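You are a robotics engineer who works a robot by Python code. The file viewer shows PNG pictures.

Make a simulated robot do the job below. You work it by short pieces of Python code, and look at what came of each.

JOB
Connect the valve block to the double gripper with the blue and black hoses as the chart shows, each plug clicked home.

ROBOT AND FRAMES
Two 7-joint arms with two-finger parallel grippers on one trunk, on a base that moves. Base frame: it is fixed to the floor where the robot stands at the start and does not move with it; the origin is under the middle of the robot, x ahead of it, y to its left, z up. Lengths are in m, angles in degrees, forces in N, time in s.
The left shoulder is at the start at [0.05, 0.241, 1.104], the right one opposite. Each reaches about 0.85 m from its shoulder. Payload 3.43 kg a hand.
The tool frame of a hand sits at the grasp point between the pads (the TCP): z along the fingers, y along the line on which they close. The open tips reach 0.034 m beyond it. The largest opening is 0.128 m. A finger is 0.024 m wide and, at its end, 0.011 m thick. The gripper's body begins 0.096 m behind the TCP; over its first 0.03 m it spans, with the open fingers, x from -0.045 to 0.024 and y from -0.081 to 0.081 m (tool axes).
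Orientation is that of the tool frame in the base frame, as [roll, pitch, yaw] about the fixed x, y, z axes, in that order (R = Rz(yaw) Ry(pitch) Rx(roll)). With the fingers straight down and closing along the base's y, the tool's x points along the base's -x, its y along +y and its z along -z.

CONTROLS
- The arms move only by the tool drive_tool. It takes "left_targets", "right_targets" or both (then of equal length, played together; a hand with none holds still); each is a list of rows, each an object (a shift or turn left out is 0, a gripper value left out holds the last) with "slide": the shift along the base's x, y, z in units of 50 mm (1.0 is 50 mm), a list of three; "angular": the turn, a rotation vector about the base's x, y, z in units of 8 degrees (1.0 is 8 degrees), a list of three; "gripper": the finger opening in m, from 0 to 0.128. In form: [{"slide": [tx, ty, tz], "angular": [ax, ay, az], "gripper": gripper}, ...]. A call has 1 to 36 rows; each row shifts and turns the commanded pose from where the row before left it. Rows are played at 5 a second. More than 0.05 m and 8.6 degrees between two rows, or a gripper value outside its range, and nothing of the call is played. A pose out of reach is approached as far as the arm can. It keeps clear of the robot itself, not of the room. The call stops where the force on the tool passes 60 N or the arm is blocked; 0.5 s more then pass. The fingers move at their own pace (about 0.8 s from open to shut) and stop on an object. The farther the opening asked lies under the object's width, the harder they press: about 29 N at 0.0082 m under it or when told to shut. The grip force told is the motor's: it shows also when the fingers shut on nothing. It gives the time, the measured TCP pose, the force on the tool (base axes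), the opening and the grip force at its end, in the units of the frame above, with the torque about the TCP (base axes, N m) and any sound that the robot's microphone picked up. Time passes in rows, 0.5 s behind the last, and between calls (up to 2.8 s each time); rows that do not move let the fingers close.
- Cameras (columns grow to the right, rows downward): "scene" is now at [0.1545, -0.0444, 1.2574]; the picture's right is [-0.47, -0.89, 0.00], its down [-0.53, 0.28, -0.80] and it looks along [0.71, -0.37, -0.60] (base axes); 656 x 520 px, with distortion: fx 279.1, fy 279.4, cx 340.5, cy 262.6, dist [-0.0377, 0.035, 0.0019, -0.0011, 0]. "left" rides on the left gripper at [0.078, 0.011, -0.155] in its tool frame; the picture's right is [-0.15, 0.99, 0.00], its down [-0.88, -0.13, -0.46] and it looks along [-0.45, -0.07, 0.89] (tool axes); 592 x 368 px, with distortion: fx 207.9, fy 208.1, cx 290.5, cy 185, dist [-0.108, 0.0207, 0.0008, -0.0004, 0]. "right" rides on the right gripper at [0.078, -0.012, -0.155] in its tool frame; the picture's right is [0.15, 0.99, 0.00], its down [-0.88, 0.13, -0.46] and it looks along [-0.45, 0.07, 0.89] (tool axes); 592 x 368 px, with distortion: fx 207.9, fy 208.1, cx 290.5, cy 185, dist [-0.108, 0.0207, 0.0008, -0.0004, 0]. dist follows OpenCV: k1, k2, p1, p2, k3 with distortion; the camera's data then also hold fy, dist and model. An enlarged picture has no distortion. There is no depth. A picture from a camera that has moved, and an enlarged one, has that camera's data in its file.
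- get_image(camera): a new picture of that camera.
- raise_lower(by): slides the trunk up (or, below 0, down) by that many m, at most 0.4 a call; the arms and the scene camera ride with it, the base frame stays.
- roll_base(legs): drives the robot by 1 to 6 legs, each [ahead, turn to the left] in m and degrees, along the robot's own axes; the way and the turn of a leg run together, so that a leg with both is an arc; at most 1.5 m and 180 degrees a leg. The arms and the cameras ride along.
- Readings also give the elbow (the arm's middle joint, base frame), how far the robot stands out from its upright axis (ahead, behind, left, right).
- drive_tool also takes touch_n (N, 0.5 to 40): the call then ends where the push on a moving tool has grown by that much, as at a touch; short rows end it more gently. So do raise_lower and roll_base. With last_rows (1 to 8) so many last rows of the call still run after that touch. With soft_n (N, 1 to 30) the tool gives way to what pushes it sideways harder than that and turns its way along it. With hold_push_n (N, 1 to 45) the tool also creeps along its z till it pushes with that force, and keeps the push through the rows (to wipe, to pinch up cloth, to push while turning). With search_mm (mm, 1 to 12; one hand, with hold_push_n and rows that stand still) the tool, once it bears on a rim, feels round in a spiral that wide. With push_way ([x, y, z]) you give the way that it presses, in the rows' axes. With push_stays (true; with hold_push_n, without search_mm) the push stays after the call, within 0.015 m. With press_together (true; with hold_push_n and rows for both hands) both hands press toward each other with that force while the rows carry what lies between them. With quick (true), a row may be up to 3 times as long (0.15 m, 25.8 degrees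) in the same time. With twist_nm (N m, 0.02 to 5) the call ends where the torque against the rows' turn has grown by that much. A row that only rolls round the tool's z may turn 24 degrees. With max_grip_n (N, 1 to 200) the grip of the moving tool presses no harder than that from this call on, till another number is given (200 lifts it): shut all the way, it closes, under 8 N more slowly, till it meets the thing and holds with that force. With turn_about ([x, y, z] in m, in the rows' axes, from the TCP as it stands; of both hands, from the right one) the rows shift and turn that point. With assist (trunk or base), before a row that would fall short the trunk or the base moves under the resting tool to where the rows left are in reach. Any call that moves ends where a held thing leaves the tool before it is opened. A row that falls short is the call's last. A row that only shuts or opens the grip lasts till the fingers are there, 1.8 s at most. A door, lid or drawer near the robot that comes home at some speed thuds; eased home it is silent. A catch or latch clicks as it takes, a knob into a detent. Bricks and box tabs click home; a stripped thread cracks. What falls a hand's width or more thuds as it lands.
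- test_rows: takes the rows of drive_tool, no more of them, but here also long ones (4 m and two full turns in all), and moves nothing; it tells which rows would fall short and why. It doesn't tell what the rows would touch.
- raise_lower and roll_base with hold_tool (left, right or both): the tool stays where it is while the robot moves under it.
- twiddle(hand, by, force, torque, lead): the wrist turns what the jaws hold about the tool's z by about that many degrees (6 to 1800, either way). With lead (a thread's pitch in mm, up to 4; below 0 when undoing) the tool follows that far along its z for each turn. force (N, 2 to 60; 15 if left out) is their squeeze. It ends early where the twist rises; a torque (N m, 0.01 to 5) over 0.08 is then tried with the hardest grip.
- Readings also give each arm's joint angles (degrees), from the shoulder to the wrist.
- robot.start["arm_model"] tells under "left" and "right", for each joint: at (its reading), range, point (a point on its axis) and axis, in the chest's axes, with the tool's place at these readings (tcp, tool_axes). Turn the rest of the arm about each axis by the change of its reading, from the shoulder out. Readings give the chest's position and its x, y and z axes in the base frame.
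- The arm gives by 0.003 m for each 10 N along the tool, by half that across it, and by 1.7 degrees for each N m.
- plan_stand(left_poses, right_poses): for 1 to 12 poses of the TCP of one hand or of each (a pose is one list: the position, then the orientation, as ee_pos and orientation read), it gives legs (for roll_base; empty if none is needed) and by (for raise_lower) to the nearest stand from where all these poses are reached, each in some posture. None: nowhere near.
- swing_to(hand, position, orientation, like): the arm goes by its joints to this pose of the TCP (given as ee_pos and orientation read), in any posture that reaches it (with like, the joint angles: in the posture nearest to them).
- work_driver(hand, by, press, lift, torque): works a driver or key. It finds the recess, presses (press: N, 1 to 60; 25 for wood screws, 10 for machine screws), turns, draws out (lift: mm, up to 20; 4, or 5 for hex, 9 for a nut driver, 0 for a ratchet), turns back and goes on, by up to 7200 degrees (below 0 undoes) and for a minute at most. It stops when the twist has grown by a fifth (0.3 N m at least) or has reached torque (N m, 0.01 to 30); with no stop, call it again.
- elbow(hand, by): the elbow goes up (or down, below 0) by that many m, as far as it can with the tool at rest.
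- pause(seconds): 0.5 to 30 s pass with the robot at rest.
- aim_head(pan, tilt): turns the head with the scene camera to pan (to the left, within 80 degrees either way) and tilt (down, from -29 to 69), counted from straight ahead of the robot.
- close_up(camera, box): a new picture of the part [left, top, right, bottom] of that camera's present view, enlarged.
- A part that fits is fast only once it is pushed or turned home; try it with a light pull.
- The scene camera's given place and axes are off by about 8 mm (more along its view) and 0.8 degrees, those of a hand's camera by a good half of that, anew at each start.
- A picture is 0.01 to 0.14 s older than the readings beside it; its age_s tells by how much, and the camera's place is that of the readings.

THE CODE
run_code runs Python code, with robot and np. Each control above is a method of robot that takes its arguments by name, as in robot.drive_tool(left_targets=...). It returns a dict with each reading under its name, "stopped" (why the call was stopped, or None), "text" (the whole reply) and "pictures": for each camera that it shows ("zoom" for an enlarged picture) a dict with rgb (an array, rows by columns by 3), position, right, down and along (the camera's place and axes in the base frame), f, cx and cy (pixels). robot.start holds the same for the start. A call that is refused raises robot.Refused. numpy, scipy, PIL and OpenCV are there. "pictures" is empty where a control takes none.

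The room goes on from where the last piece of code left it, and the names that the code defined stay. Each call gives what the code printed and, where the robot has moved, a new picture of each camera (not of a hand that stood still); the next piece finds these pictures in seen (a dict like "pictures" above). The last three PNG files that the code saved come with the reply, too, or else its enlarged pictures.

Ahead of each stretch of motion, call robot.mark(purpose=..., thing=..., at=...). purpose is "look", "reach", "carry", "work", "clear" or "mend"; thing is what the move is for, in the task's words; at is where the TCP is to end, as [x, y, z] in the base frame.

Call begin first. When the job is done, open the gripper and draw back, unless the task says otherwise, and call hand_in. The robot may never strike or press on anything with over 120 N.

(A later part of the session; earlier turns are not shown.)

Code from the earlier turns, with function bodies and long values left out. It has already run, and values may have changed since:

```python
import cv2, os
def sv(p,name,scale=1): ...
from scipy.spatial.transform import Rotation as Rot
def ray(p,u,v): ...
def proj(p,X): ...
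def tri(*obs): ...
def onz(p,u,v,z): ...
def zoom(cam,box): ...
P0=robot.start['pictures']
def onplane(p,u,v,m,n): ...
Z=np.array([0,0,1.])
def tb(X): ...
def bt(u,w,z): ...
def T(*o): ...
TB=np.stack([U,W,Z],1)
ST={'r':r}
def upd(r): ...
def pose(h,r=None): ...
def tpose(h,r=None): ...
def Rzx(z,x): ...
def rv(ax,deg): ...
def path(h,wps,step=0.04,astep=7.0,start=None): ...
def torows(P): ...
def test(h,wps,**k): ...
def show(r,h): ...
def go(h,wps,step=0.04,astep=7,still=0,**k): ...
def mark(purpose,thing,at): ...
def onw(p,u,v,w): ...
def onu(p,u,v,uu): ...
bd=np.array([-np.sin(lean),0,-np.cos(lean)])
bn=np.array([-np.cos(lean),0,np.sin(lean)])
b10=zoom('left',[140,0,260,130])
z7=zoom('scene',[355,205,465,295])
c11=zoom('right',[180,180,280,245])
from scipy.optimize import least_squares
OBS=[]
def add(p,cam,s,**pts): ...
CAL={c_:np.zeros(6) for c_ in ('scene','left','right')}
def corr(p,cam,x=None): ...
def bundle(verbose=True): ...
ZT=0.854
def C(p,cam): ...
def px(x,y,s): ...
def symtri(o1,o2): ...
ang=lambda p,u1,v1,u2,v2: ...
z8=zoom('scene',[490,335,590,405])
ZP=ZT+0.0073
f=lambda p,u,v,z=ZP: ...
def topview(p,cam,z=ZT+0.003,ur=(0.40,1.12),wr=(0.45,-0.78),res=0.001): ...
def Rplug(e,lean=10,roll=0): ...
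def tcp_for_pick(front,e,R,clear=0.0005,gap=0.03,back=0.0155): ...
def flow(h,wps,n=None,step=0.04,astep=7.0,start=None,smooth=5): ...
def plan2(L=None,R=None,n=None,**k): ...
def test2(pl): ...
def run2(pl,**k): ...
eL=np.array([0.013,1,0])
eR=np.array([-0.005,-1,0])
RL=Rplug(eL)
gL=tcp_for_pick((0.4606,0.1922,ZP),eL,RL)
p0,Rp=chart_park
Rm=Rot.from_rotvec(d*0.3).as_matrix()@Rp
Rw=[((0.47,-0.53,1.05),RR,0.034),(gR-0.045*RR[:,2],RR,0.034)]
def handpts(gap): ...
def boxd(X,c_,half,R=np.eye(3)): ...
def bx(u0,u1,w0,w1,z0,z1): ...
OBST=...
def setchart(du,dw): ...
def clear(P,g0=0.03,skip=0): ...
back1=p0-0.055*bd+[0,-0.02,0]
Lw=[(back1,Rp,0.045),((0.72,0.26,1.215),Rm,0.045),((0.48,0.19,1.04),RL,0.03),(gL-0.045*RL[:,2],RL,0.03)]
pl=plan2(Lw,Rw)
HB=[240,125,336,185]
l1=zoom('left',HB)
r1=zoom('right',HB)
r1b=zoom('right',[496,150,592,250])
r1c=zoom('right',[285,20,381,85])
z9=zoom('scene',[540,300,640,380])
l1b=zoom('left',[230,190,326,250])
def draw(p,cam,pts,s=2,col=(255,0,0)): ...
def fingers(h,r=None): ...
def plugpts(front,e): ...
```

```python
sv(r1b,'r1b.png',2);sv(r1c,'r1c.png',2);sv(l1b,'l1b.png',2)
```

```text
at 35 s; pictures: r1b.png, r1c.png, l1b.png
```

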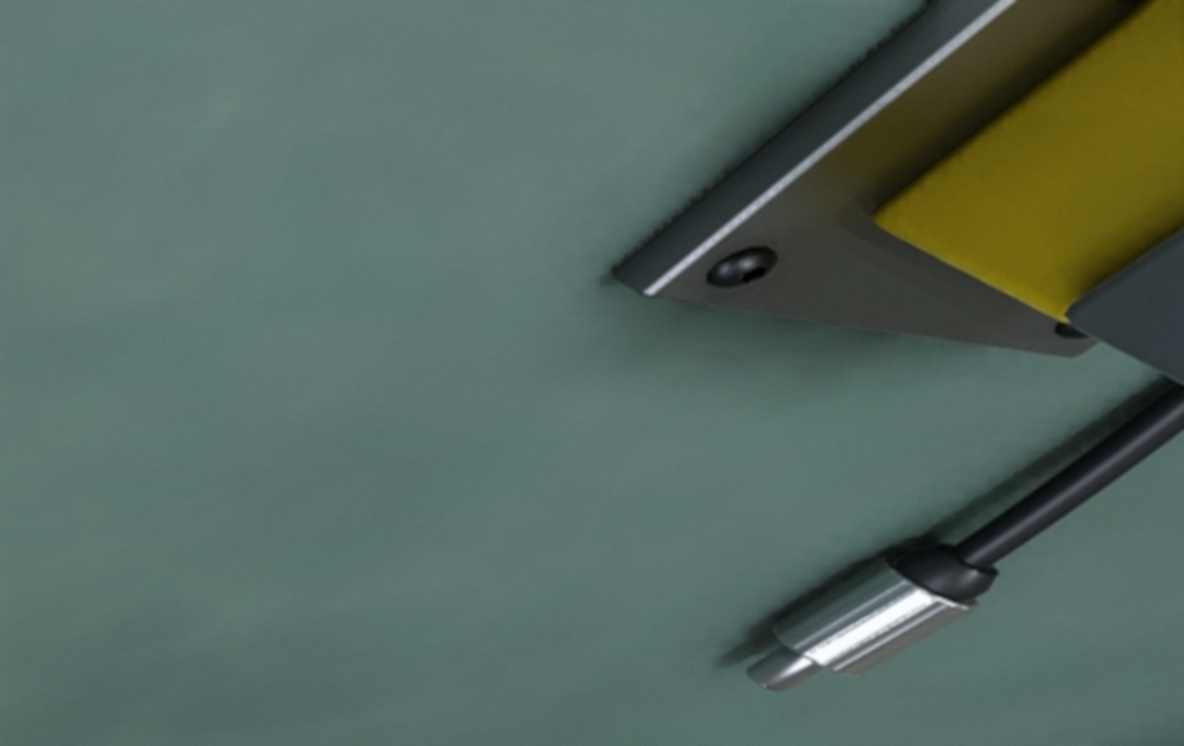

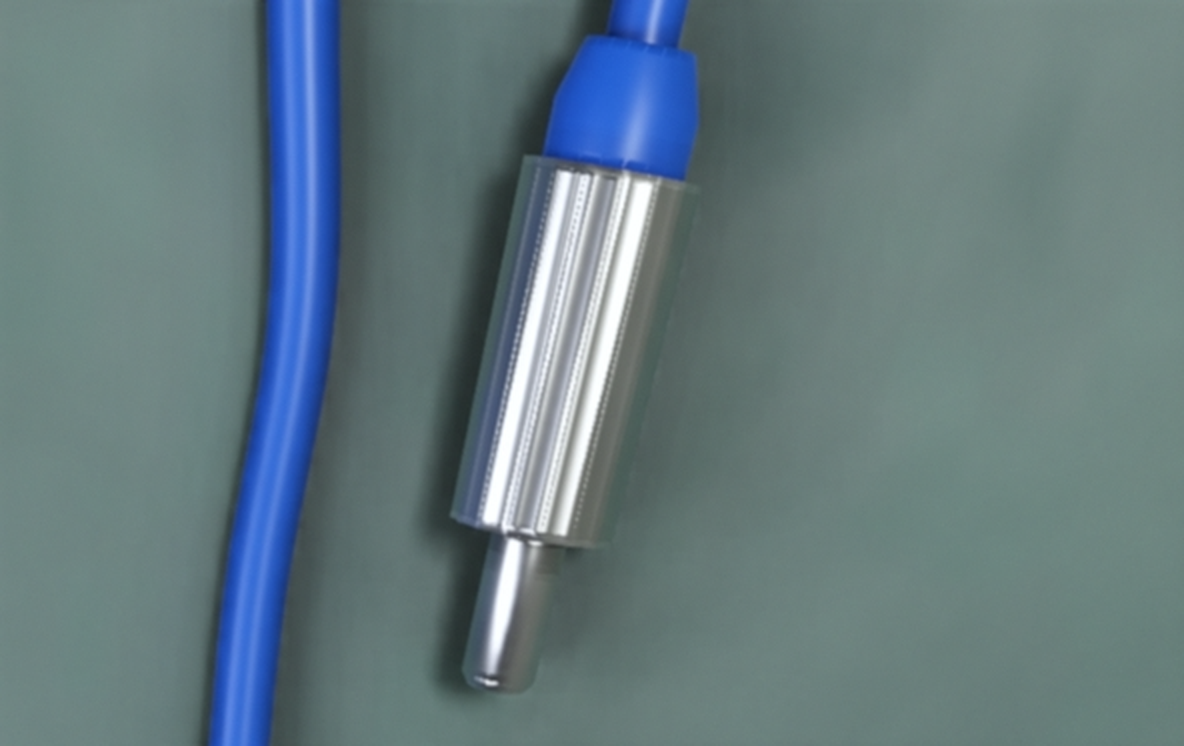

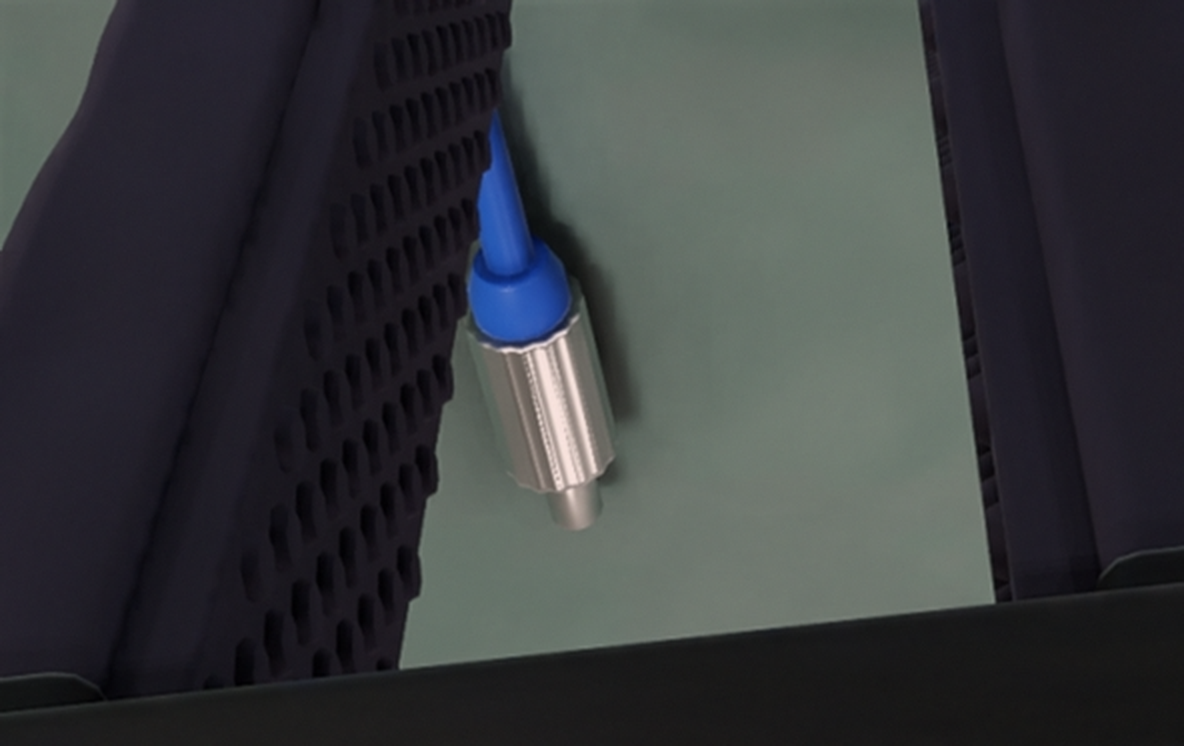

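```python
add(l1,'left',2,B2L=(564,368));add(r1,'right',2,B2R=(637,366));add(z9,'scene',1.6,B2R=(306,656));add(r1b,'right',2,gFR=(745,267),K1R=(871,620));add(r1c,'right',2,B1R=(570,358));add(l1b,'left',2,B1L=(545,383))
add(z8,'scene',1.8,B2R=(911,380),B1R=(351,506));add(b10,'left',2,K1R=(419,114),K2R=(103,392));add(c11,'right',2,K2R=(757,615));add(z7,'scene',1.8,K2R=(163,367))
KNOWN={}
def addtool(h,name,xyz,r=None):
    p,R=pose(h,r);KNOWN[name]=p+R@np.array(xyz)
for h,tag in(('left','fl'),('right','fr')):
    g=ST['r'][h+'_finger_gap']
    addtool(h,tag+'m',(0.012,-g/2-0.001,0.034));addtool(h,tag+'p',(0.012,g/2+0.001,0.034))
add(l1,'left',2,flm=(353,426),flp=(747,372));add(r1,'right',2,frm=(364,360),frp=(832,424));add(z9,'scene',1.6,frp=(268,510),frm=(459,665))
def bundle(verbose=True,only=None):
    names=sorted({o[2] for o in OBS});cams=['scene','left','right']
    names=[n for n in names if sum(o[2]==n for o in OBS)>1 or n in KNOWN]
    ob=[o for o in OBS if o[2] in names]
    keys=[]
    def key(o): return (o[1],)+tuple(np.round(o[0]['position'],4))+tuple(np.round(o[0]['along'],3))
    for o in ob:
        if key(o) not in keys: keys.append(key(o))
    X0=np.array([KNOWN[n] if n in KNOWN else tri(*[(o[0],o[3],o[4]) for o in ob if o[2]==n])[0] for n in names])
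    kn=np.array([n in KNOWN for n in names])
    Ms=np.array([np.stack([o[0]['right'],o[0]['down'],o[0]['along']],1) for o in ob],float)
    u_,_,vt=np.linalg.svd(Ms);Ms=u_@vt
    Os=np.array([o[0]['position'] for o in ob],float)
    D=np.array([np.linalg.solve(np.stack([o[0]['right'],o[0]['down'],o[0]['along']],1),ray(o[0],o[3],o[4])[1]) for o in ob]);D/=np.linalg.norm(D,axis=1)[:,None]
    ci=np.array([cams.index(o[1]) for o in ob]);ki=np.array([keys.index(key(o)) for o in ob]);ni=np.array([names.index(o[2]) for o in ob])
    rigid=np.array([0. if (o[2] in KNOWN and o[1]!='scene') else 1. for o in ob])[:,None]
    nk=len(keys)
    sig=np.array([[.005]*3+[np.radians(.6)]*3,[.003]*3+[np.radians(.4)]*3,[.003]*3+[np.radians(.4)]*3]);sv_=np.array([.0006]*3+[np.radians(.12)]*3)
    def res(x):
        Cc=x[:18].reshape(3,6);Vw=x[18:18+6*nk].reshape(nk,6);X=x[18+6*nk:].reshape(-1,3)
        c_=Cc[ci]+Vw[ki]*rigid
        Y=np.einsum('nji,nj->ni',Ms,X[ni]-Os)-c_[:,:3]
        Y=Rot.from_rotvec(c_[:,3:]).inv().apply(Y);dist=np.linalg.norm(Y,axis=1)[:,None]
        e=(Y/dist-D)*dist/(0.0001+0.0006*dist)
        return np.concatenate([e.ravel(),(Cc/sig).ravel(),(Vw/sv_).ravel(),((X-X0)[kn]/0.0004).ravel()])
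    s=least_squares(res,np.concatenate([np.zeros(18+6*nk),X0.ravel()]),loss='soft_l1',f_scale=2,x_scale=1e-3)
    for i,c_ in enumerate(cams): CAL[c_]=s.x[6*i:6*i+6].copy()
    X=s.x[18+6*nk:].reshape(-1,3);e=np.linalg.norm(res(s.x)[:3*len(ob)].reshape(-1,3),axis=1)
    cov=np.linalg.inv(s.jac.T@s.jac);sd=np.sqrt(np.diag(cov))
    PT={n:tb(X[i]) for i,n in enumerate(names)}
    if verbose:
        for i,c_ in enumerate(cams): print(c_,(CAL[c_][:3]*1000).round(1),np.degrees(CAL[c_][3:]).round(2),'sd',(sd[6*i:6*i+3]*1000).round(1),np.degrees(sd[6*i+3:6*i+6]).round(2))
        print('rms sig',np.sqrt((e**2).mean()),[(ob[i][1],ob[i][2],round(float(e[i]),1)) for i in np.argsort(-e)[:6]])
        Vw=s.x[18:18+6*nk].reshape(nk,6);print('view rms',(Vw[:,:3].std()*1000).round(2),np.degrees(Vw[:,3:].std()).round(3))
        for i,n in enumerate(names):
            if only is None or n[0] in only: print(n,PT[n],(sd[18+6*nk+3*i:18+6*nk+3*i+3]*1000).round(1))
    return PT
PT=bundle(only='BGVKc')
def plugfit(p,cam,s,rl,rr,fl,fr,z=None):
    q=C(p,cam);z=z or ZP
    P=[tb(onz(q,*px(*uv,s),z)) for uv in(rl,rr,fl,fr)]
    rear=(P[0]+P[1])/2;front=(P[2]+P[3])/2;e=(front-rear);L_=np.linalg.norm(e)
    print('front',front,'e',e/L_,'len',round(L_,4),'dia',round(np.linalg.norm(P[0]-P[1]),4));return front,e/L_
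plugfit(r1c,'right',2,(525,155),(702,187),(450,517),(608,547));print(tb(onz(C(r1c,'right'),*px(497,688,2),ZP)),tb(onz(C(r1c,'right'),*px(643,44,2),ZP)))
fL,eL=plugfit(l1,'left',2,(468,262),(620,232),(512,497),(661,472));fR,eR=plugfit(r1,'right',2,(573,232),(733,256),(542,472),(694,497))
```

```text
scene [-3.1  8.4  2.7] [-0.49  0.07 -0.06] sd [1.1 1.2 0.9] [0.13 0.11 0.09]
left [ 2.5  0.4 -0.3] [-0.15  0.36 -0.11] sd [0.5 0.5 0.9] [0.09 0.09 0.09]
right [ 3.3 -3.7  7.6] [-0.63 -0.25  0.4 ] sd [0.4 0.6 0.8] [0.11 0.09 0.09]
rms sig 0.9536284449276908 [('scene', 'B2R', 3.9), ('right', 'cBR', 2.8), ('left', 'cBR', 2.7), ('right', 'cBL', 2.3), ('left', 'tFL', 2.1), ('left', 'tFL', 2.1)]
view rms 0.34 0.067
B1L [0.4981 0.2878 0.8602] [0.8 0.8 1. ]
B1R [ 0.4863 -0.457   0.8576] [0.5 0.7 1.1]
B2L [0.4615 0.1783 0.8606] [0.7 0.6 1. ]
B2R [ 0.4649 -0.5665  0.8572] [0.5 1.2 1.3]
BFR [ 0.8142 -0.5416  0.9724] [1.2 1.6 1.7]
G1 [ 0.8017 -0.3505  0.911 ] [0.7 0.8 1. ]
G2 [ 0.8008 -0.4005  0.9108] [0.7 0.8 1. ]
G3 [ 0.7997 -0.4661  0.911 ] [0.7 1.  1.1]
G4 [ 0.7987 -0.5159  0.9114] [0.8 1.1 1.1]
K1R [ 0.9369 -0.645   0.8576] [1.2 1.7 1.4]
K2R [ 1.0301 -0.4094  0.8582] [1.2 1.3 1.5]
V1 [ 0.8062 -0.0547  0.9116] [0.6 0.7 0.8]
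V2 [ 0.806  -0.1005  0.911 ] [0.6 0.7 0.8]
V3 [ 0.8051 -0.1465  0.9112] [0.6 0.7 0.9]
V4 [ 0.8044 -0.1924  0.911 ] [0.6 0.7 0.9]
cBL [0.5804 0.1067 0.8568] [0.6 0.6 0.9]
cBR [ 0.5783 -0.3117  0.8532] [0.9 0.9 1.3]
cTL [0.7302 0.1044 1.1148] [0.6 0.8 0.8]
cTR [ 0.7279 -0.3136  1.1138] [0.7 0.7 0.8]
front [ 0.4861 -0.4688  0.8613] e [-0.0211 -0.9998  0.    ] len 0.0254 dia 0.0147
[ 0.4862 -0.4813  0.8613] [ 0.4868 -0.4354  0.8613]
front [0.4613 0.1896 0.8613] e [0.0039 1.     0.    ] len 0.0259 dia 0.0144
front [ 0.4655 -0.5757  0.8613] e [ 0.0057 -1.      0.    ] len 0.0253 dia 0.0144
at 35 s; pictures: none, as the robot has not moved
```

```python
fL,eL=plugfit(l1,'left',2,(468,262),(620,232),(512,497),(661,472),0.8598);fR,eR=plugfit(r1,'right',2,(573,232),(733,256),(542,472),(694,497),0.8583)
ZT=0.852;ZP=ZT+0.0073;OBST['table']=bx(.42,1.1,-.75,.44,.82,ZT)
eL=np.array([0.008,1,0]);eR=np.array([-0.002,-1,0]);RL=Rplug(eL);RR=Rplug(eR)
gL=tcp_for_pick(fL,eL,RL,clear=0);gR=tcp_for_pick(fR,eR,RR,clear=0);print(gL,gR)
mark('reach','blue hose',gL)
r=run2(plan2([(gL+[0,0,0.006],RL,0.028)],[(gR+[0,0,0.006],RR,0.028)],step=0.015))
def touchdown(h,depth=0.012,n_=3):
    rows=[{'slide':[0,0,-0.001/0.05]}]*int(depth/0.001)
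    r=upd(robot.drive_tool(**{h+'_targets':rows},touch_n=n_));show(r,h)
    p,R=tpose(h);low=(p+handpts(r[h+'_finger_gap'])@R.T)[:,2].min();print('lowest',round(low,4));return r
r=touchdown('left');mark('reach','blue hose',gR);r=touchdown('right')
```

```text
front [0.4614 0.1905 0.8598] e [0.0039 1.     0.    ] len 0.0261 dia 0.0145
front [ 0.4657 -0.5776  0.8583] e [ 0.0057 -1.      0.    ] len 0.0257 dia 0.0146
[0.4612 0.1691 0.8876] [ 0.4657 -0.5562  0.8876]
left tcp [0.4612 0.1686 0.8919] z [-0.001  0.175 -0.985] x [-0.007 -0.984 -0.175] F [0.  0.2 0.1] M [ 0.01  0.   -0.04] gap 0.028 grip 0.0 q [112.3, 17.8, -132.9, 134.9, -95.2, 59.6, 19.5] elbow [0.53  0.345 1.318] stopped None
   > left joints allow a turn about the tool's z of: [190.0, -150.0]
   > right joints allow a turn about the tool's z of: [250.0, -90.0]
right tcp [ 0.4678 -0.5559  0.8947] z [ 0.003 -0.168 -0.986] x [ 0.     0.986 -0.168] F [ 0.  -0.5 -1.3] M [-0.03  0.01 -0.02] gap 0.0279 grip 0.0 q [24.6, 109.0, -58.2, 109.8, -94.3, 55.6, -79.2] elbow [ 0.222 -0.514  1.302] stopped None
   > left joints allow a turn about the tool's z of: [190.0, -150.0]
   > right joints allow a turn about the tool's z of: [250.0, -90.0]
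left tcp [0.4615 0.1699 0.8851] z [-0.001  0.177 -0.984] x [-0.007 -0.984 -0.177] F [-0.4  0.4  0.1] M [-0.01  0.01  0.04] gap 0.028 grip 0.1 q [108.1, 19.4, -131.5, 134.2, -98.1, 62.5, 19.9] elbow [0.536 0.354 1.304] stopped stopped in row 10 (left hand): the force on the tool changed by as much as was asked; the commanded pose now lies on the row's line, as far along as the tool got
   > left joints allow a turn about the tool's z of: [190.0, -160.0]
   > stopped in row 10 (left hand): the force on the tool changed by as much as was asked; the commanded pose now lies on the row's line, as far along as the tool got
lowest 0.8495
right tcp [ 0.4677 -0.5566  0.8864] z [ 0.002 -0.17  -0.985] x [ 0.     0.985 -0.17 ] F [ 0.1 -1.4  0.8] M [0.   0.02 0.  ] gap 0.0279 grip 0.0 q [23.8, 107.5, -58.8, 109.1, -95.9, 54.6, -78.2] elbow [ 0.227 -0.515  1.298] stopped stopped in row 12 (right hand): the force on the tool changed by as much as was asked; the commanded pose now lies on the row's line, as far along as the tool got
   > right joints allow a turn about the tool's z of: [250.0, -90.0]
   > stopped in row 12 (right hand): the force on the tool changed by as much as was asked; the commanded pose now lies on the row's line, as far along as the tool got
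lowest 0.8508
at 42 s; pictures: scene, right, left
```

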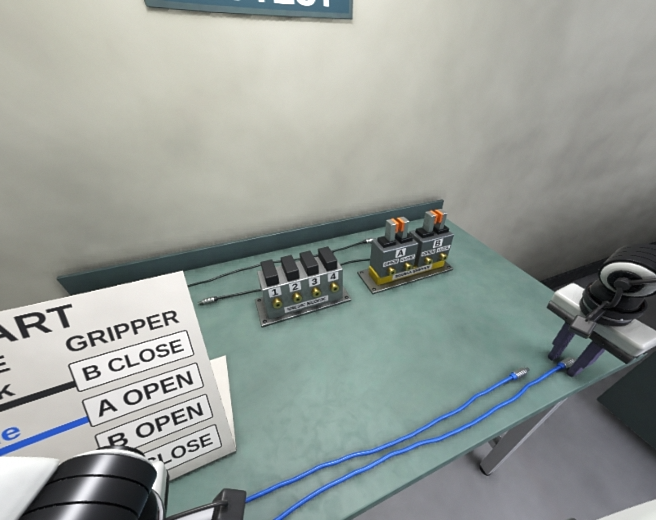

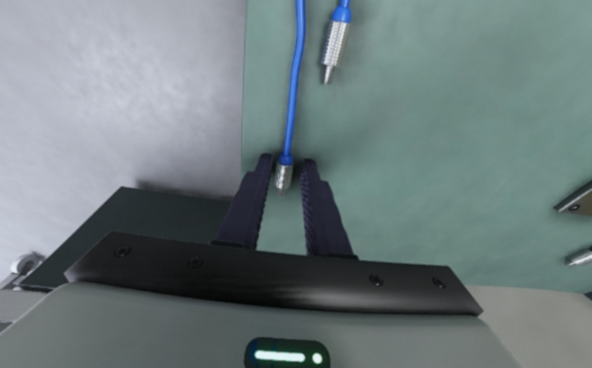

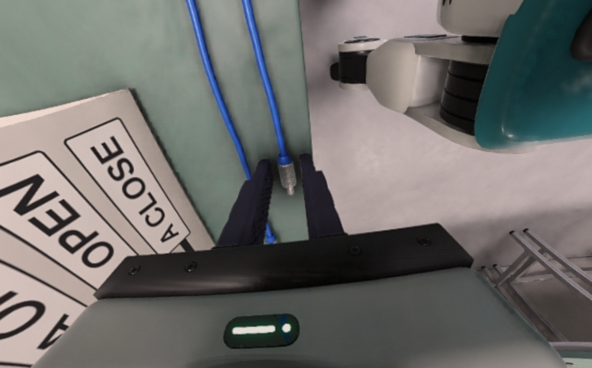

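```python
HB=[240,145,336,205]
l2=zoom('left',HB);r2=zoom('right',HB)
sv(draw(l2,'left',fingers('left')),'l1.png');sv(draw(r2,'right',fingers('right')),'r1.png')
```

```text
at 42 s; pictures: l1.png, r1.png
```

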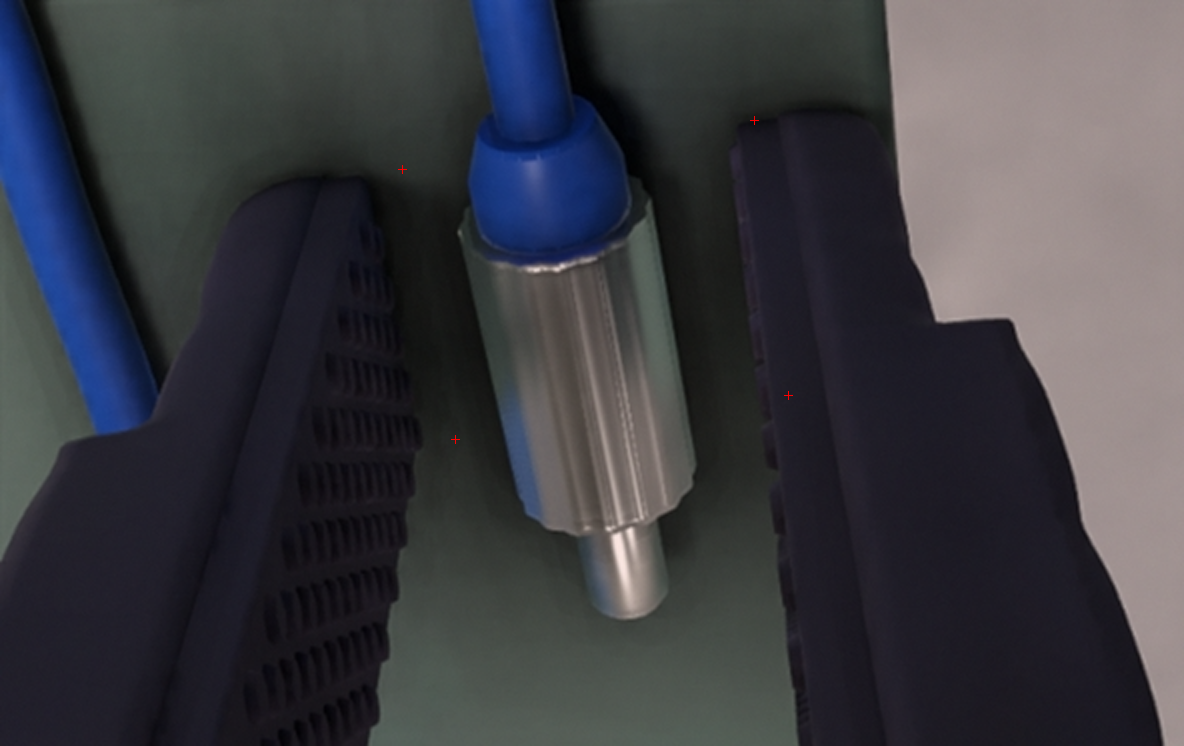

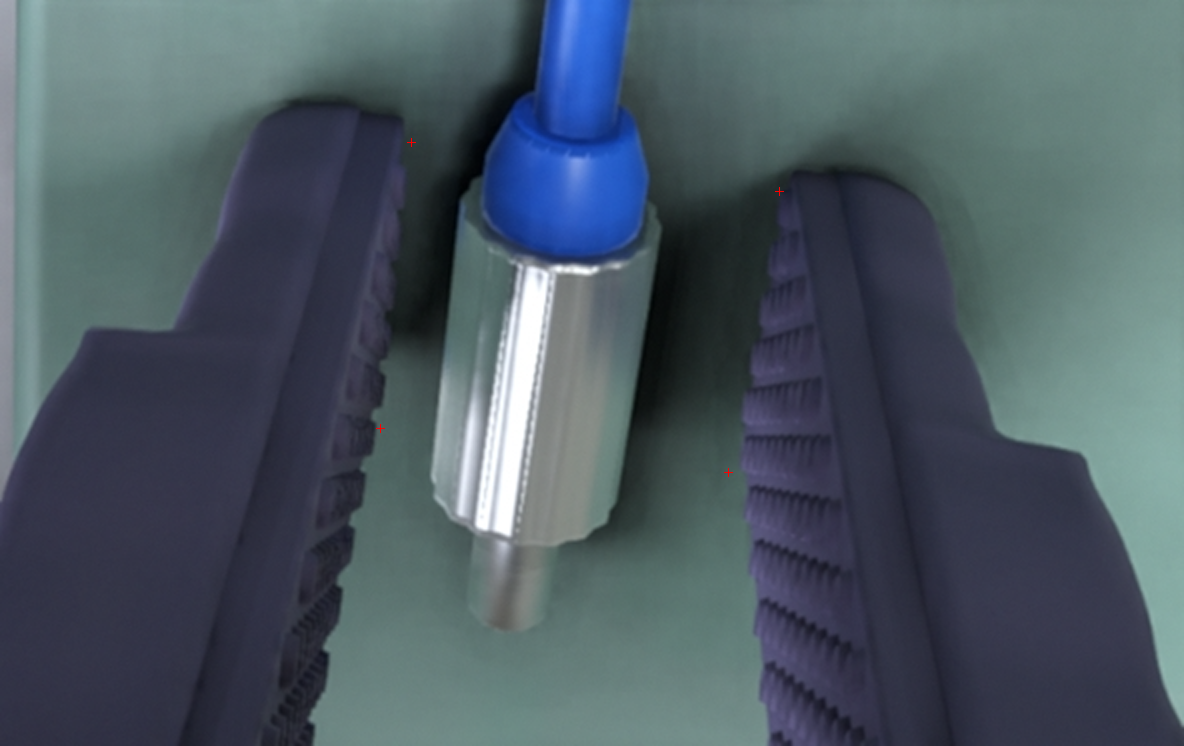

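```python
rr=robot.get_image(camera='left');print(rr['text']);print(rr.keys())
for h in('left','right'): print(h,ST['r'][h+'_ee_pos'],ST['r'][h+'_orientation'],rr.get(h+'_ee_pos'),rr.get(h+'_orientation'))
def camtool(p,h,r):
    t,R=pose(h,r);return R.T@(p['position']-t),R.T@np.stack([p['right'],p['down'],p['along']],1)
for h in('left','right'):
    print(h,*camtool(P0[h],h,robot.start))
print(l2['position'],seen['left']['position'],rr['pictures']['left']['position'])
```

```text
taken
dict_keys(['stopped', 'text', 'taken', 'pictures'])
left [0.4893, 0.0499, 0.8851] [179.9, 10.2, -104.8] None None
right [0.3146, -0.6554, 0.8864] [179.9, 9.8, 75.6] None None
left [ 0.0782  0.0106 -0.1555] [[-0.149  -0.8792 -0.4525]
 [ 0.9889 -0.133  -0.0671]
 [-0.0012 -0.4575  0.8892]]
right [ 0.0772 -0.0132 -0.155 ] [[ 0.1456 -0.8806 -0.451 ]
 [ 0.9893  0.1304  0.0647]
 [ 0.0018 -0.4556  0.8902]]
[ 0.4533 -0.049   1.0246] [ 0.4533 -0.049   1.0246] [ 0.4533 -0.049   1.0246]
at 42 s; pictures: none, as the robot has not moved
```

```python
for h in('left','right'):
    print(h,*camtool(seen[h],h,ST['r']))
print(ST['r']['pictures'].keys())
for h,p in ST['r']['pictures'].items():
    if h!='scene': print(h,*camtool(p,h,ST['r']))
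print(ST['r']['text'])
```

```text
left [ 0.0785  0.0098 -0.1558] [[-0.1465 -0.8803 -0.4513]
 [ 0.9892 -0.1303 -0.0669]
 [ 0.0001 -0.4562  0.8899]]
right [ 0.0778 -0.0107 -0.1546] [[ 0.1487 -0.8809 -0.4494]
 [ 0.9888  0.1319  0.0688]
 [-0.0012 -0.4546  0.8907]]
dict_keys([])
time: 41.7
left_ee_pos: [0.4893, 0.0499, 0.8851]
left_orientation: [179.9, 10.2, -104.8]
left_contact_force: [0.3, 0.2, 0.7]
left_moment: [0.03, -0.04, 0.01]
left_finger_gap: 0.028
left_grip_force: 0.0
left_joint angles: [108.1, 19.4, -131.5, 134.2, -98.1, 62.5, 19.9]
left_elbow: [0.6074, 0.2095, 1.3038]
right_ee_pos: [0.3146, -0.6554, 0.8864]
right_orientation: [179.9, 9.8, 75.6]
right_contact_force: [-0.3, -1.4, 0.8]
right_moment: [0.01, 0.02, 0.0]
right_finger_gap: 0.0279
right_grip_force: 0.0
right_joint angles: [23.8, 107.5, -58.8, 109.1, -95.9, 54.6, -78.2]
right_elbow: [0.0917, -0.5552, 1.2975]
right joints allow a turn about the tool's z of: [250.0, -90.0]
trunk travel left (down, up): [-0.393, 0.008]
robot x, y, heading: [0.198, -0.0268, -14.2]
stands out: [0.393, 0.28, 0.4, 0.608]
chest position: [0.1981, -0.0254, 1.2215]
chest axes: [[0.968, -0.2509, 0.0], [0.2509, 0.968, 0.0], [0.0, 0.0, 1.0]]
head pan, tilt: [-23.4, 37.2]
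stopped in row 12 (right hand): the force on the tool changed by as much as was asked; the commanded pose now lies on the row's line, as far along as the tool got
at 42 s; pictures: none, as the robot has not moved
```

```python
NOM={}
for h,sg in(('left',1),('right',-1)):
    M=(camtool(P0[h],h,robot.start)[1]+camtool(seen[h],h,ST['r'])[1])/2;u_,_,vt=np.linalg.svd(M)
    NOM[h]=(np.array([0.078,0.0112*sg,-0.155]),u_@vt)
TC={}
def toolcam(p,h,x=None):
    q=dict(p);t,M=NOM[h];x=TC[h] if x is None else x
    # zoom pictures keep the camera's axes
    q['position']=t+M@x[:3];q['right'],q['down'],q['along']=(M@Rot.from_rotvec(x[3:]).as_matrix()).T;return q
FO={'left':[(l1,0.0299,(353,426),(747,372)),(l2,0.028,(365,179),(738,124))],'right':[(r1,0.0342,(364,360),(832,424)),(r2,0.0279,(403,118),(793,172))]}
for h in FO:
    def res(x):
        e=[]
        for p,g,m_,p_ in FO[h]:
            q=toolcam(p,h,x)
            for uv,sg in((m_,-1),(p_,1)): e+=list((proj(q,(0.012,sg*(g/2+0.001),0.034))-px(*uv,2))/1.0)
        return np.concatenate([e,(x-CAL[h])/np.array([.001]*3+[np.radians(.1)]*3)])
    s=least_squares(res,CAL[h],x_scale=1e-3);TC[h]=s.x;print(h,(s.x[:3]*1000).round(1),np.degrees(s.x[3:]).round(2),s.fun.round(1))
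def plug_in_tool(p,h,s,rl,rr,fl,fr,lean=10,hgt=0.0073):
    q=toolcam(p,h);t=np.radians(lean);up=np.array([-np.sin(t),0,-np.cos(t)]);m0=np.array([0.012,0,0.034])+hgt*up
    P=[onplane(q,*px(*uv,s),m0,up) for uv in(rl,rr,fl,fr)]
    rear=(P[0]+P[1])/2;front=(P[2]+P[3])/2;e=front-rear;L_=np.linalg.norm(e)
    print(h,'front',front,'e',e/L_,'len',round(L_,4),'dia',round(np.linalg.norm(P[0]-P[1]),4),round(np.linalg.norm(P[2]-P[3]),4));return front,e/L_
plug_in_tool(l2,'left',2,(459,228),(650,195),(519,500),(696,470));plug_in_tool(r2,'right',2,(462,198),(662,228),(431,475),(618,503))
```

```text
left [ 3.1 -0.  -1.7] [-0.13  0.37 -0.1 ] [-0.5  0.5  1.1 -0.3 -0.9 -0.8  0.4  0.5  0.6 -0.4 -1.4  0.2  0.2  0.2]
right [ 3.8 -2.   6.4] [-0.68 -0.23  0.37] [-1.2  0.5  0.6  0.1 -0.1  0.2  0.7 -0.6  0.5  1.6 -1.2 -0.5  0.2 -0.3]
left front [-0.0167  0.0003  0.0317] e [-0.9848  0.0088  0.1736] len 0.0267 dia 0.015 0.015
right front [-0.0168 -0.0021  0.0317] e [-0.9848  0.0071  0.1736] len 0.026 dia 0.0149 0.0151
at 42 s; pictures: none, as the robot has not moved
```

```python
mark('reach','blue hose',gL)
r=upd(robot.drive_tool(left_targets=[{'gripper':0.0}],right_targets=[{'gripper':0.0}]));show(r,'left');show(r,'right')
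ZT=0.8507;ZP=ZT+0.0075;OBST['table']=bx(.42,1.1,-.75,.44,.82,ZT)
ES=np.array([0.99987,-0.016,0]);NOSE=0.012
HOLD={h:(np.array([-0.0167,0,0.0317]),np.array([-0.9848,0,0.1736])) for h in('left','right')}
SOCK={n:PT[n].copy() for n in PT if n[0] in 'VG'}
for n in SOCK: SOCK[n][2]=0.911
def ins_pose(h,n,stand,roll=0):
    """TCP pose with the nose tip `stand` short of the socket's face"""
    pf,e=HOLD[h];lean=np.degrees(np.arctan2(e[2],-e[0]))
    R=Rplug(ES,lean,roll)
    return SOCK[n]-(stand+NOSE)*ES-R@pf,R
def blend(Ra,Rb,t): return Rot.from_rotvec(Rot.from_matrix(Rb@Ra.T).as_rotvec()*t).as_matrix()@Ra
pL,QL=ins_pose('left','V3',0.010,-24);pR,QR=ins_pose('right','G3',0.010,0);print(pL,pR)
Lw=[((0.468,0.14,0.985),RL),((0.53,-0.04,1.0),blend(RL,QL,0.25)),((0.67,-0.125,0.965),blend(RL,QL,0.85)),(pL-0.02*ES,QL),(pL,QL)]
Rw=[((0.476,-0.56,0.985),RR),((0.56,-0.68,1.0),blend(RR,QR,0.1)),((0.68,-0.58,0.965),blend(RR,QR,0.65)),(pR-0.02*ES,QR),(pR,QR)]
pl=plan2(Lw,Rw,step=0.03,astep=6);t=test2(pl);n=len(pl['left_targets'])
FL=flow('left',Lw,n=n,step=0.03,astep=6);FR=flow('right',Rw,n=n,step=0.03,astep=6);clear(FL,0.015,2);clear(FR,0.015,2)
boot=lambda p,R:p+R@(HOLD['left'][0]-0.035*HOLD['left'][1])
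print([round(float(np.linalg.norm(boot(*a_[:2])-boot(*b_[:2]))),3) for a_,b_ in zip(FL,FR)])
clear([ins_pose('left','V3',-0.012,-24)+(0.03,)]);clear([ins_pose('right','G3',-0.012,0)+(0.03,)])
```

```text
left tcp [0.4615 0.1699 0.8851] z [-0.001  0.175 -0.985] x [-0.007 -0.984 -0.175] F [0.4 0.5 0.8] M [ 0.02 -0.03 -0.04] gap 0.0137 grip 28.8 q [108.1, 19.4, -131.5, 134.2, -98.1, 62.5, 19.9] elbow [0.536 0.354 1.304] stopped None
   > left joints allow a turn about the tool's z of: [190.0, -150.0]
   > right joints allow a turn about the tool's z of: [250.0, -90.0]
right tcp [ 0.4673 -0.5572  0.8864] z [ 0.002 -0.17  -0.985] x [ 0.     0.985 -0.17 ] F [ 0.2 -0.   0.2] M [ 0.01 -0.06  0.04] gap 0.0134 grip 29.0 q [23.8, 107.5, -58.9, 109.0, -95.8, 54.5, -78.4] elbow [ 0.228 -0.516  1.297] stopped None
   > left joints allow a turn about the tool's z of: [190.0, -150.0]
   > right joints allow a turn about the tool's z of: [250.0, -90.0]
[ 0.7614 -0.1343  0.9369] [ 0.7558 -0.4654  0.9393]
24 rows: every row is in reach
{'valve': (0.0339, 24), 'table': (0.0324, 2)}
{'grip': (0.0412, 24), 'jaws': (0.0455, 24), 'table': (0.0343, 2)}
[0.701, 0.698, 0.692, 0.684, 0.678, 0.674, 0.67, 0.666, 0.661, 0.653, 0.619, 0.586, 0.564, 0.544, 0.524, 0.505, 0.486, 0.465, 0.441, 0.412, 0.385, 0.36, 0.337, 0.322, 0.32]
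{'valve': (0.0187, 0), 'table': (0.0431, 0)}
{'grip': (0.0191, 0), 'jaws': (0.0237, 0), 'table': (0.0531, 0)}
at 43 s; pictures: scene, right, left
```

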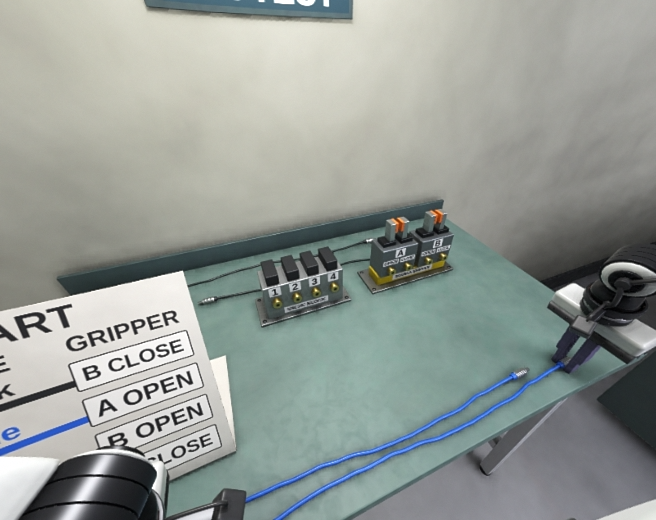

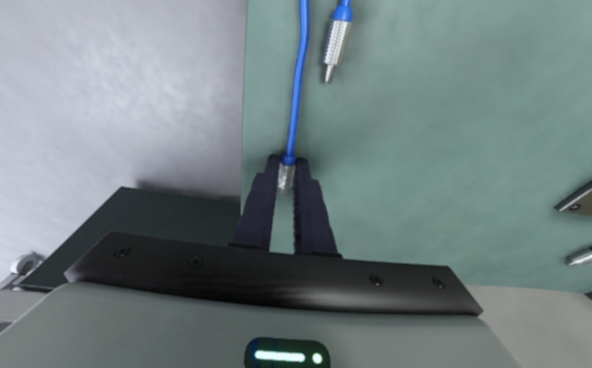

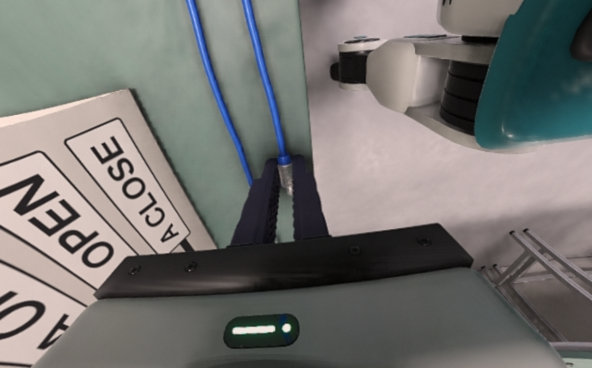

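```python
l3=zoom('left',HB);r3=zoom('right',HB)
mark('carry','blue hose',pL)
r=run2(pl)
l4=zoom('left',[225,145,353,225]);r4=zoom('right',[225,145,353,225])
def toolpts(h):
    pf,e=HOLD[h];y=np.array([0,1.,0]);return [pf+NOSE*e]+[pf+s_*e+sg*0.0075*y for s_ in(0,-0.026) for sg in(-1,1)]
def drawtool(p,h,pts,s=2,col=(255,0,0),im=None):
    if im is None: im=cv2.resize(np.ascontiguousarray(p['rgb']),None,fx=s,fy=s,interpolation=cv2.INTER_CUBIC)
    q=toolcam(p,h)
    for X in pts:
        u_,v_=(proj(q,np.array(X,float))+.5)*s-.5;cv2.drawMarker(im,(int(round(u_)),int(round(v_))),col,cv2.MARKER_CROSS,9,1)
    return im
def overlay(p,h,names,pose_=None):
    t,R=pose_ or tpose(h);im=drawtool(p,h,toolpts(h))
    return drawtool(p,h,[R.T@(SOCK[n]-t) for n in names],col=(0,255,0),im=im)
sv(overlay(l4,'left',['V2','V3','V4']),'l1.png');sv(overlay(r4,'right',['G2','G3','G4']),'r1.png')
```

```text
left tcp [ 0.7597 -0.136   0.9359] z [ 0.169 -0.406 -0.898] x [-0.985 -0.053 -0.162] F [ 0.5 -0.6  0.2] M [ 0.   -0.01 -0.02] gap 0.0137 grip 29.0 q [87.4, -7.7, -101.4, 51.8, -80.9, 53.9, -121.2] elbow [0.554 0.203 1.2  ] stopped None
   > left joints allow a turn about the tool's z of: [50.0, -300.0]
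   > right joints allow a turn about the tool's z of: [340.0, 0.0]
right tcp [ 0.7553 -0.4644  0.9397] z [ 0.175  0.    -0.984] x [-0.984  0.019 -0.175] F [-0.4 -0.  -0.4] M [ 0.   -0.01 -0.03] gap 0.0134 grip 28.8 q [87.4, 60.4, -95.2, 66.7, -89.4, 72.6, -172.6] elbow [ 0.417 -0.477  1.209] stopped None
   > left joints allow a turn about the tool's z of: [50.0, -300.0]
   > right joints allow a turn about the tool's z of: [340.0, 0.0]
at 48 s; pictures: scene, right, left, l1.png, r1.png
```

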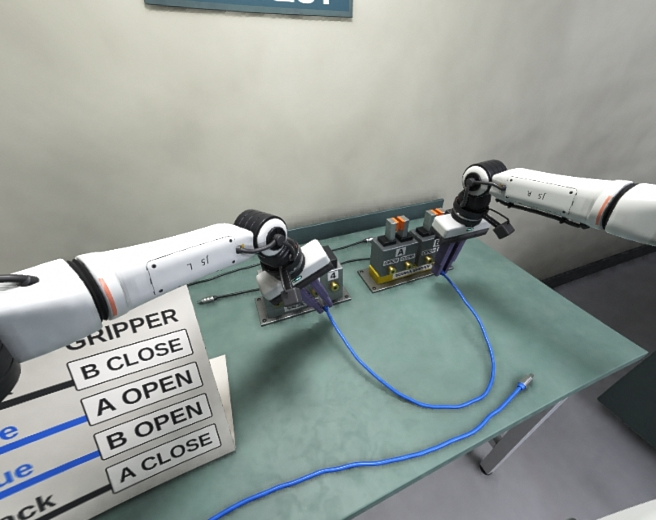

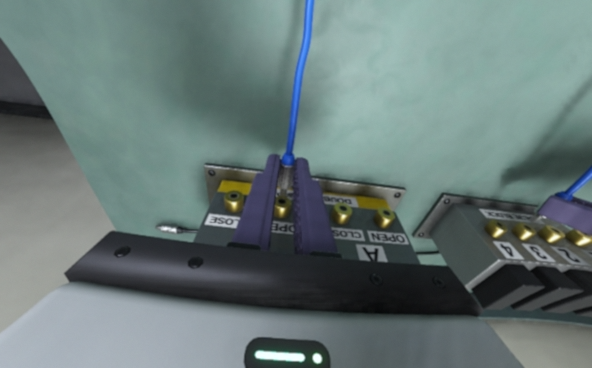

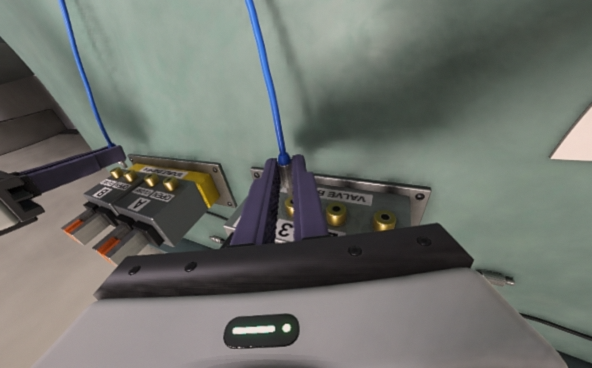

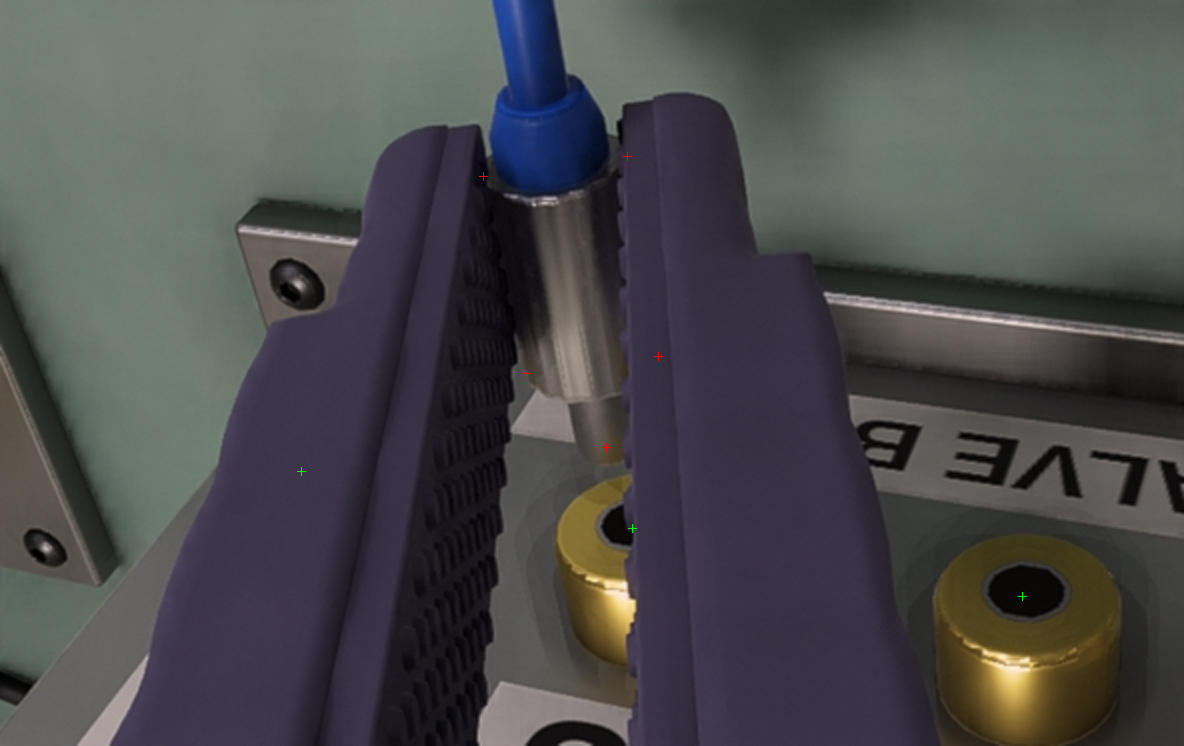

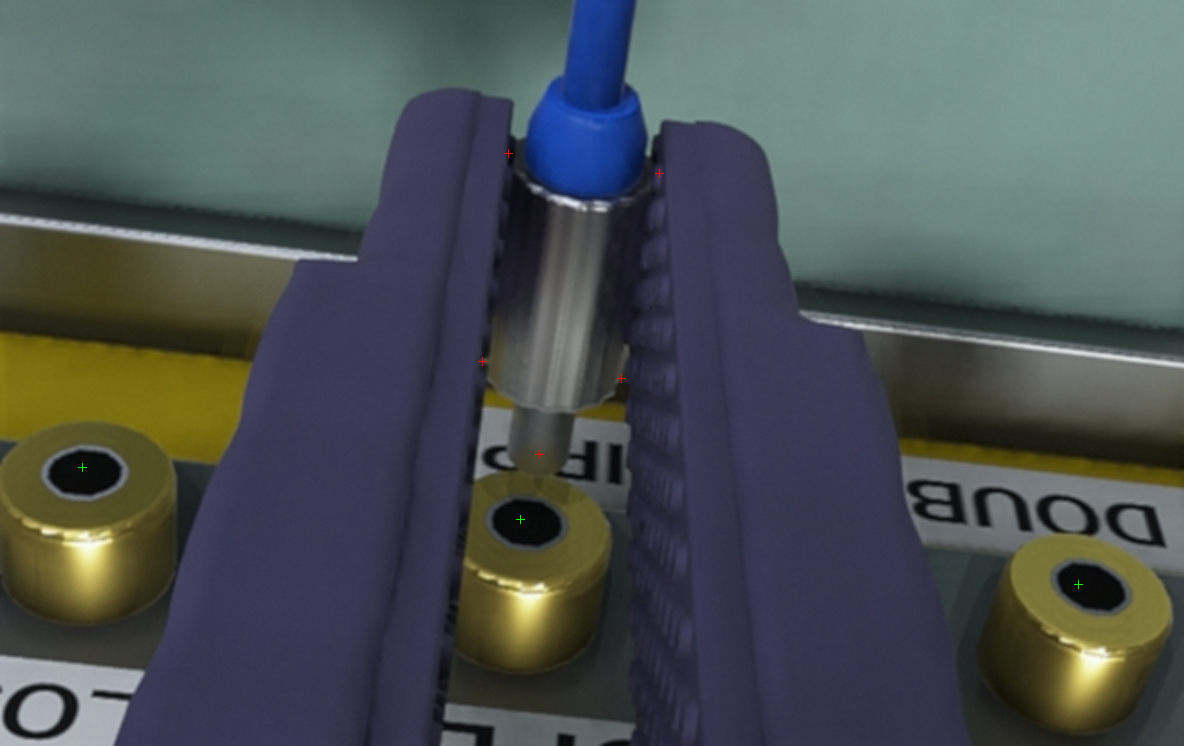

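```python
def locate(p,h,s,obs,target,r=None):
    """tool pose from fixed points seen by the hand camera; prints the target's offset from the plug's nose (table axes)"""
    t0,R0_=tpose(h,r);q=toolcam(p,h);WP={**PT,**SOCK}
    def res(x):
        R=Rot.from_rotvec(x[3:]).as_matrix()@R0_;t=t0+x[:3]
        e=[(proj(q,R.T@(WP[n]-t))-px(*uv,s))/0.8 for n,uv in obs.items()]
        return np.concatenate(e+[x[:3]/0.0012,x[3:]/np.radians(0.15)])
    so=least_squares(res,np.zeros(6),x_scale=1e-3);x=so.x;R=Rot.from_rotvec(x[3:]).as_matrix()@R0_;t=t0+x[:3]
    pf,e=HOLD[h];nose=t+R@(pf+NOSE*e);d=SOCK[target]-nose;al=d@ES;lat=d-al*ES
    print(h,'pose fix mm',(x[:3]*1000).round(2),'res',so.fun[:2*len(obs)].round(1),'| along',round(al*1000,1),'lateral mm',(lat*1000).round(2),'axis',(R@e).round(4))
    return al,lat,R@e
aL=locate(l4,'left',2,dict(V2=(1026,591),V3=(635,523),vFR=(296,288),gBL=(45,550)),'V3')
aR=locate(r4,'right',2,dict(G4=(85,472),G3=(526,522),G2=(1091,586)),'G3')
z10=zoom('scene',[290,270,370,330]);z11=zoom('scene',[405,235,485,295]);l4b=zoom('left',[90,135,170,195])
sv(draw(z10,'scene',[SOCK['V3'],SOCK['V4']],1.5),'z10.png');sv(draw(z11,'scene',[SOCK['G3'],SOCK['G2']],1.5),'z11.png');sv(draw(l4b,'left',[SOCK['G3'],SOCK['G2']],2),'l4b.png')
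```

```text
left pose fix mm [ 0.45 -0.32  0.43] res [-0.2 -0.2  0.5  0.8 -1.  -0.1  0.6 -0.8] | along 11.2 lateral mm [0.04 2.24 0.49] axis [ 0.9998 -0.0196  0.0009]
right pose fix mm [ 1.04 -0.75 -1.55] res [ 0.1 -0.7  0.6  0.4 -0.8  0.3] | along 9.4 lateral mm [-0.   -0.28  1.11] axis [ 0.9998 -0.0209  0.0016]
at 48 s; pictures: z10.png, z11.png, l4b.png
```

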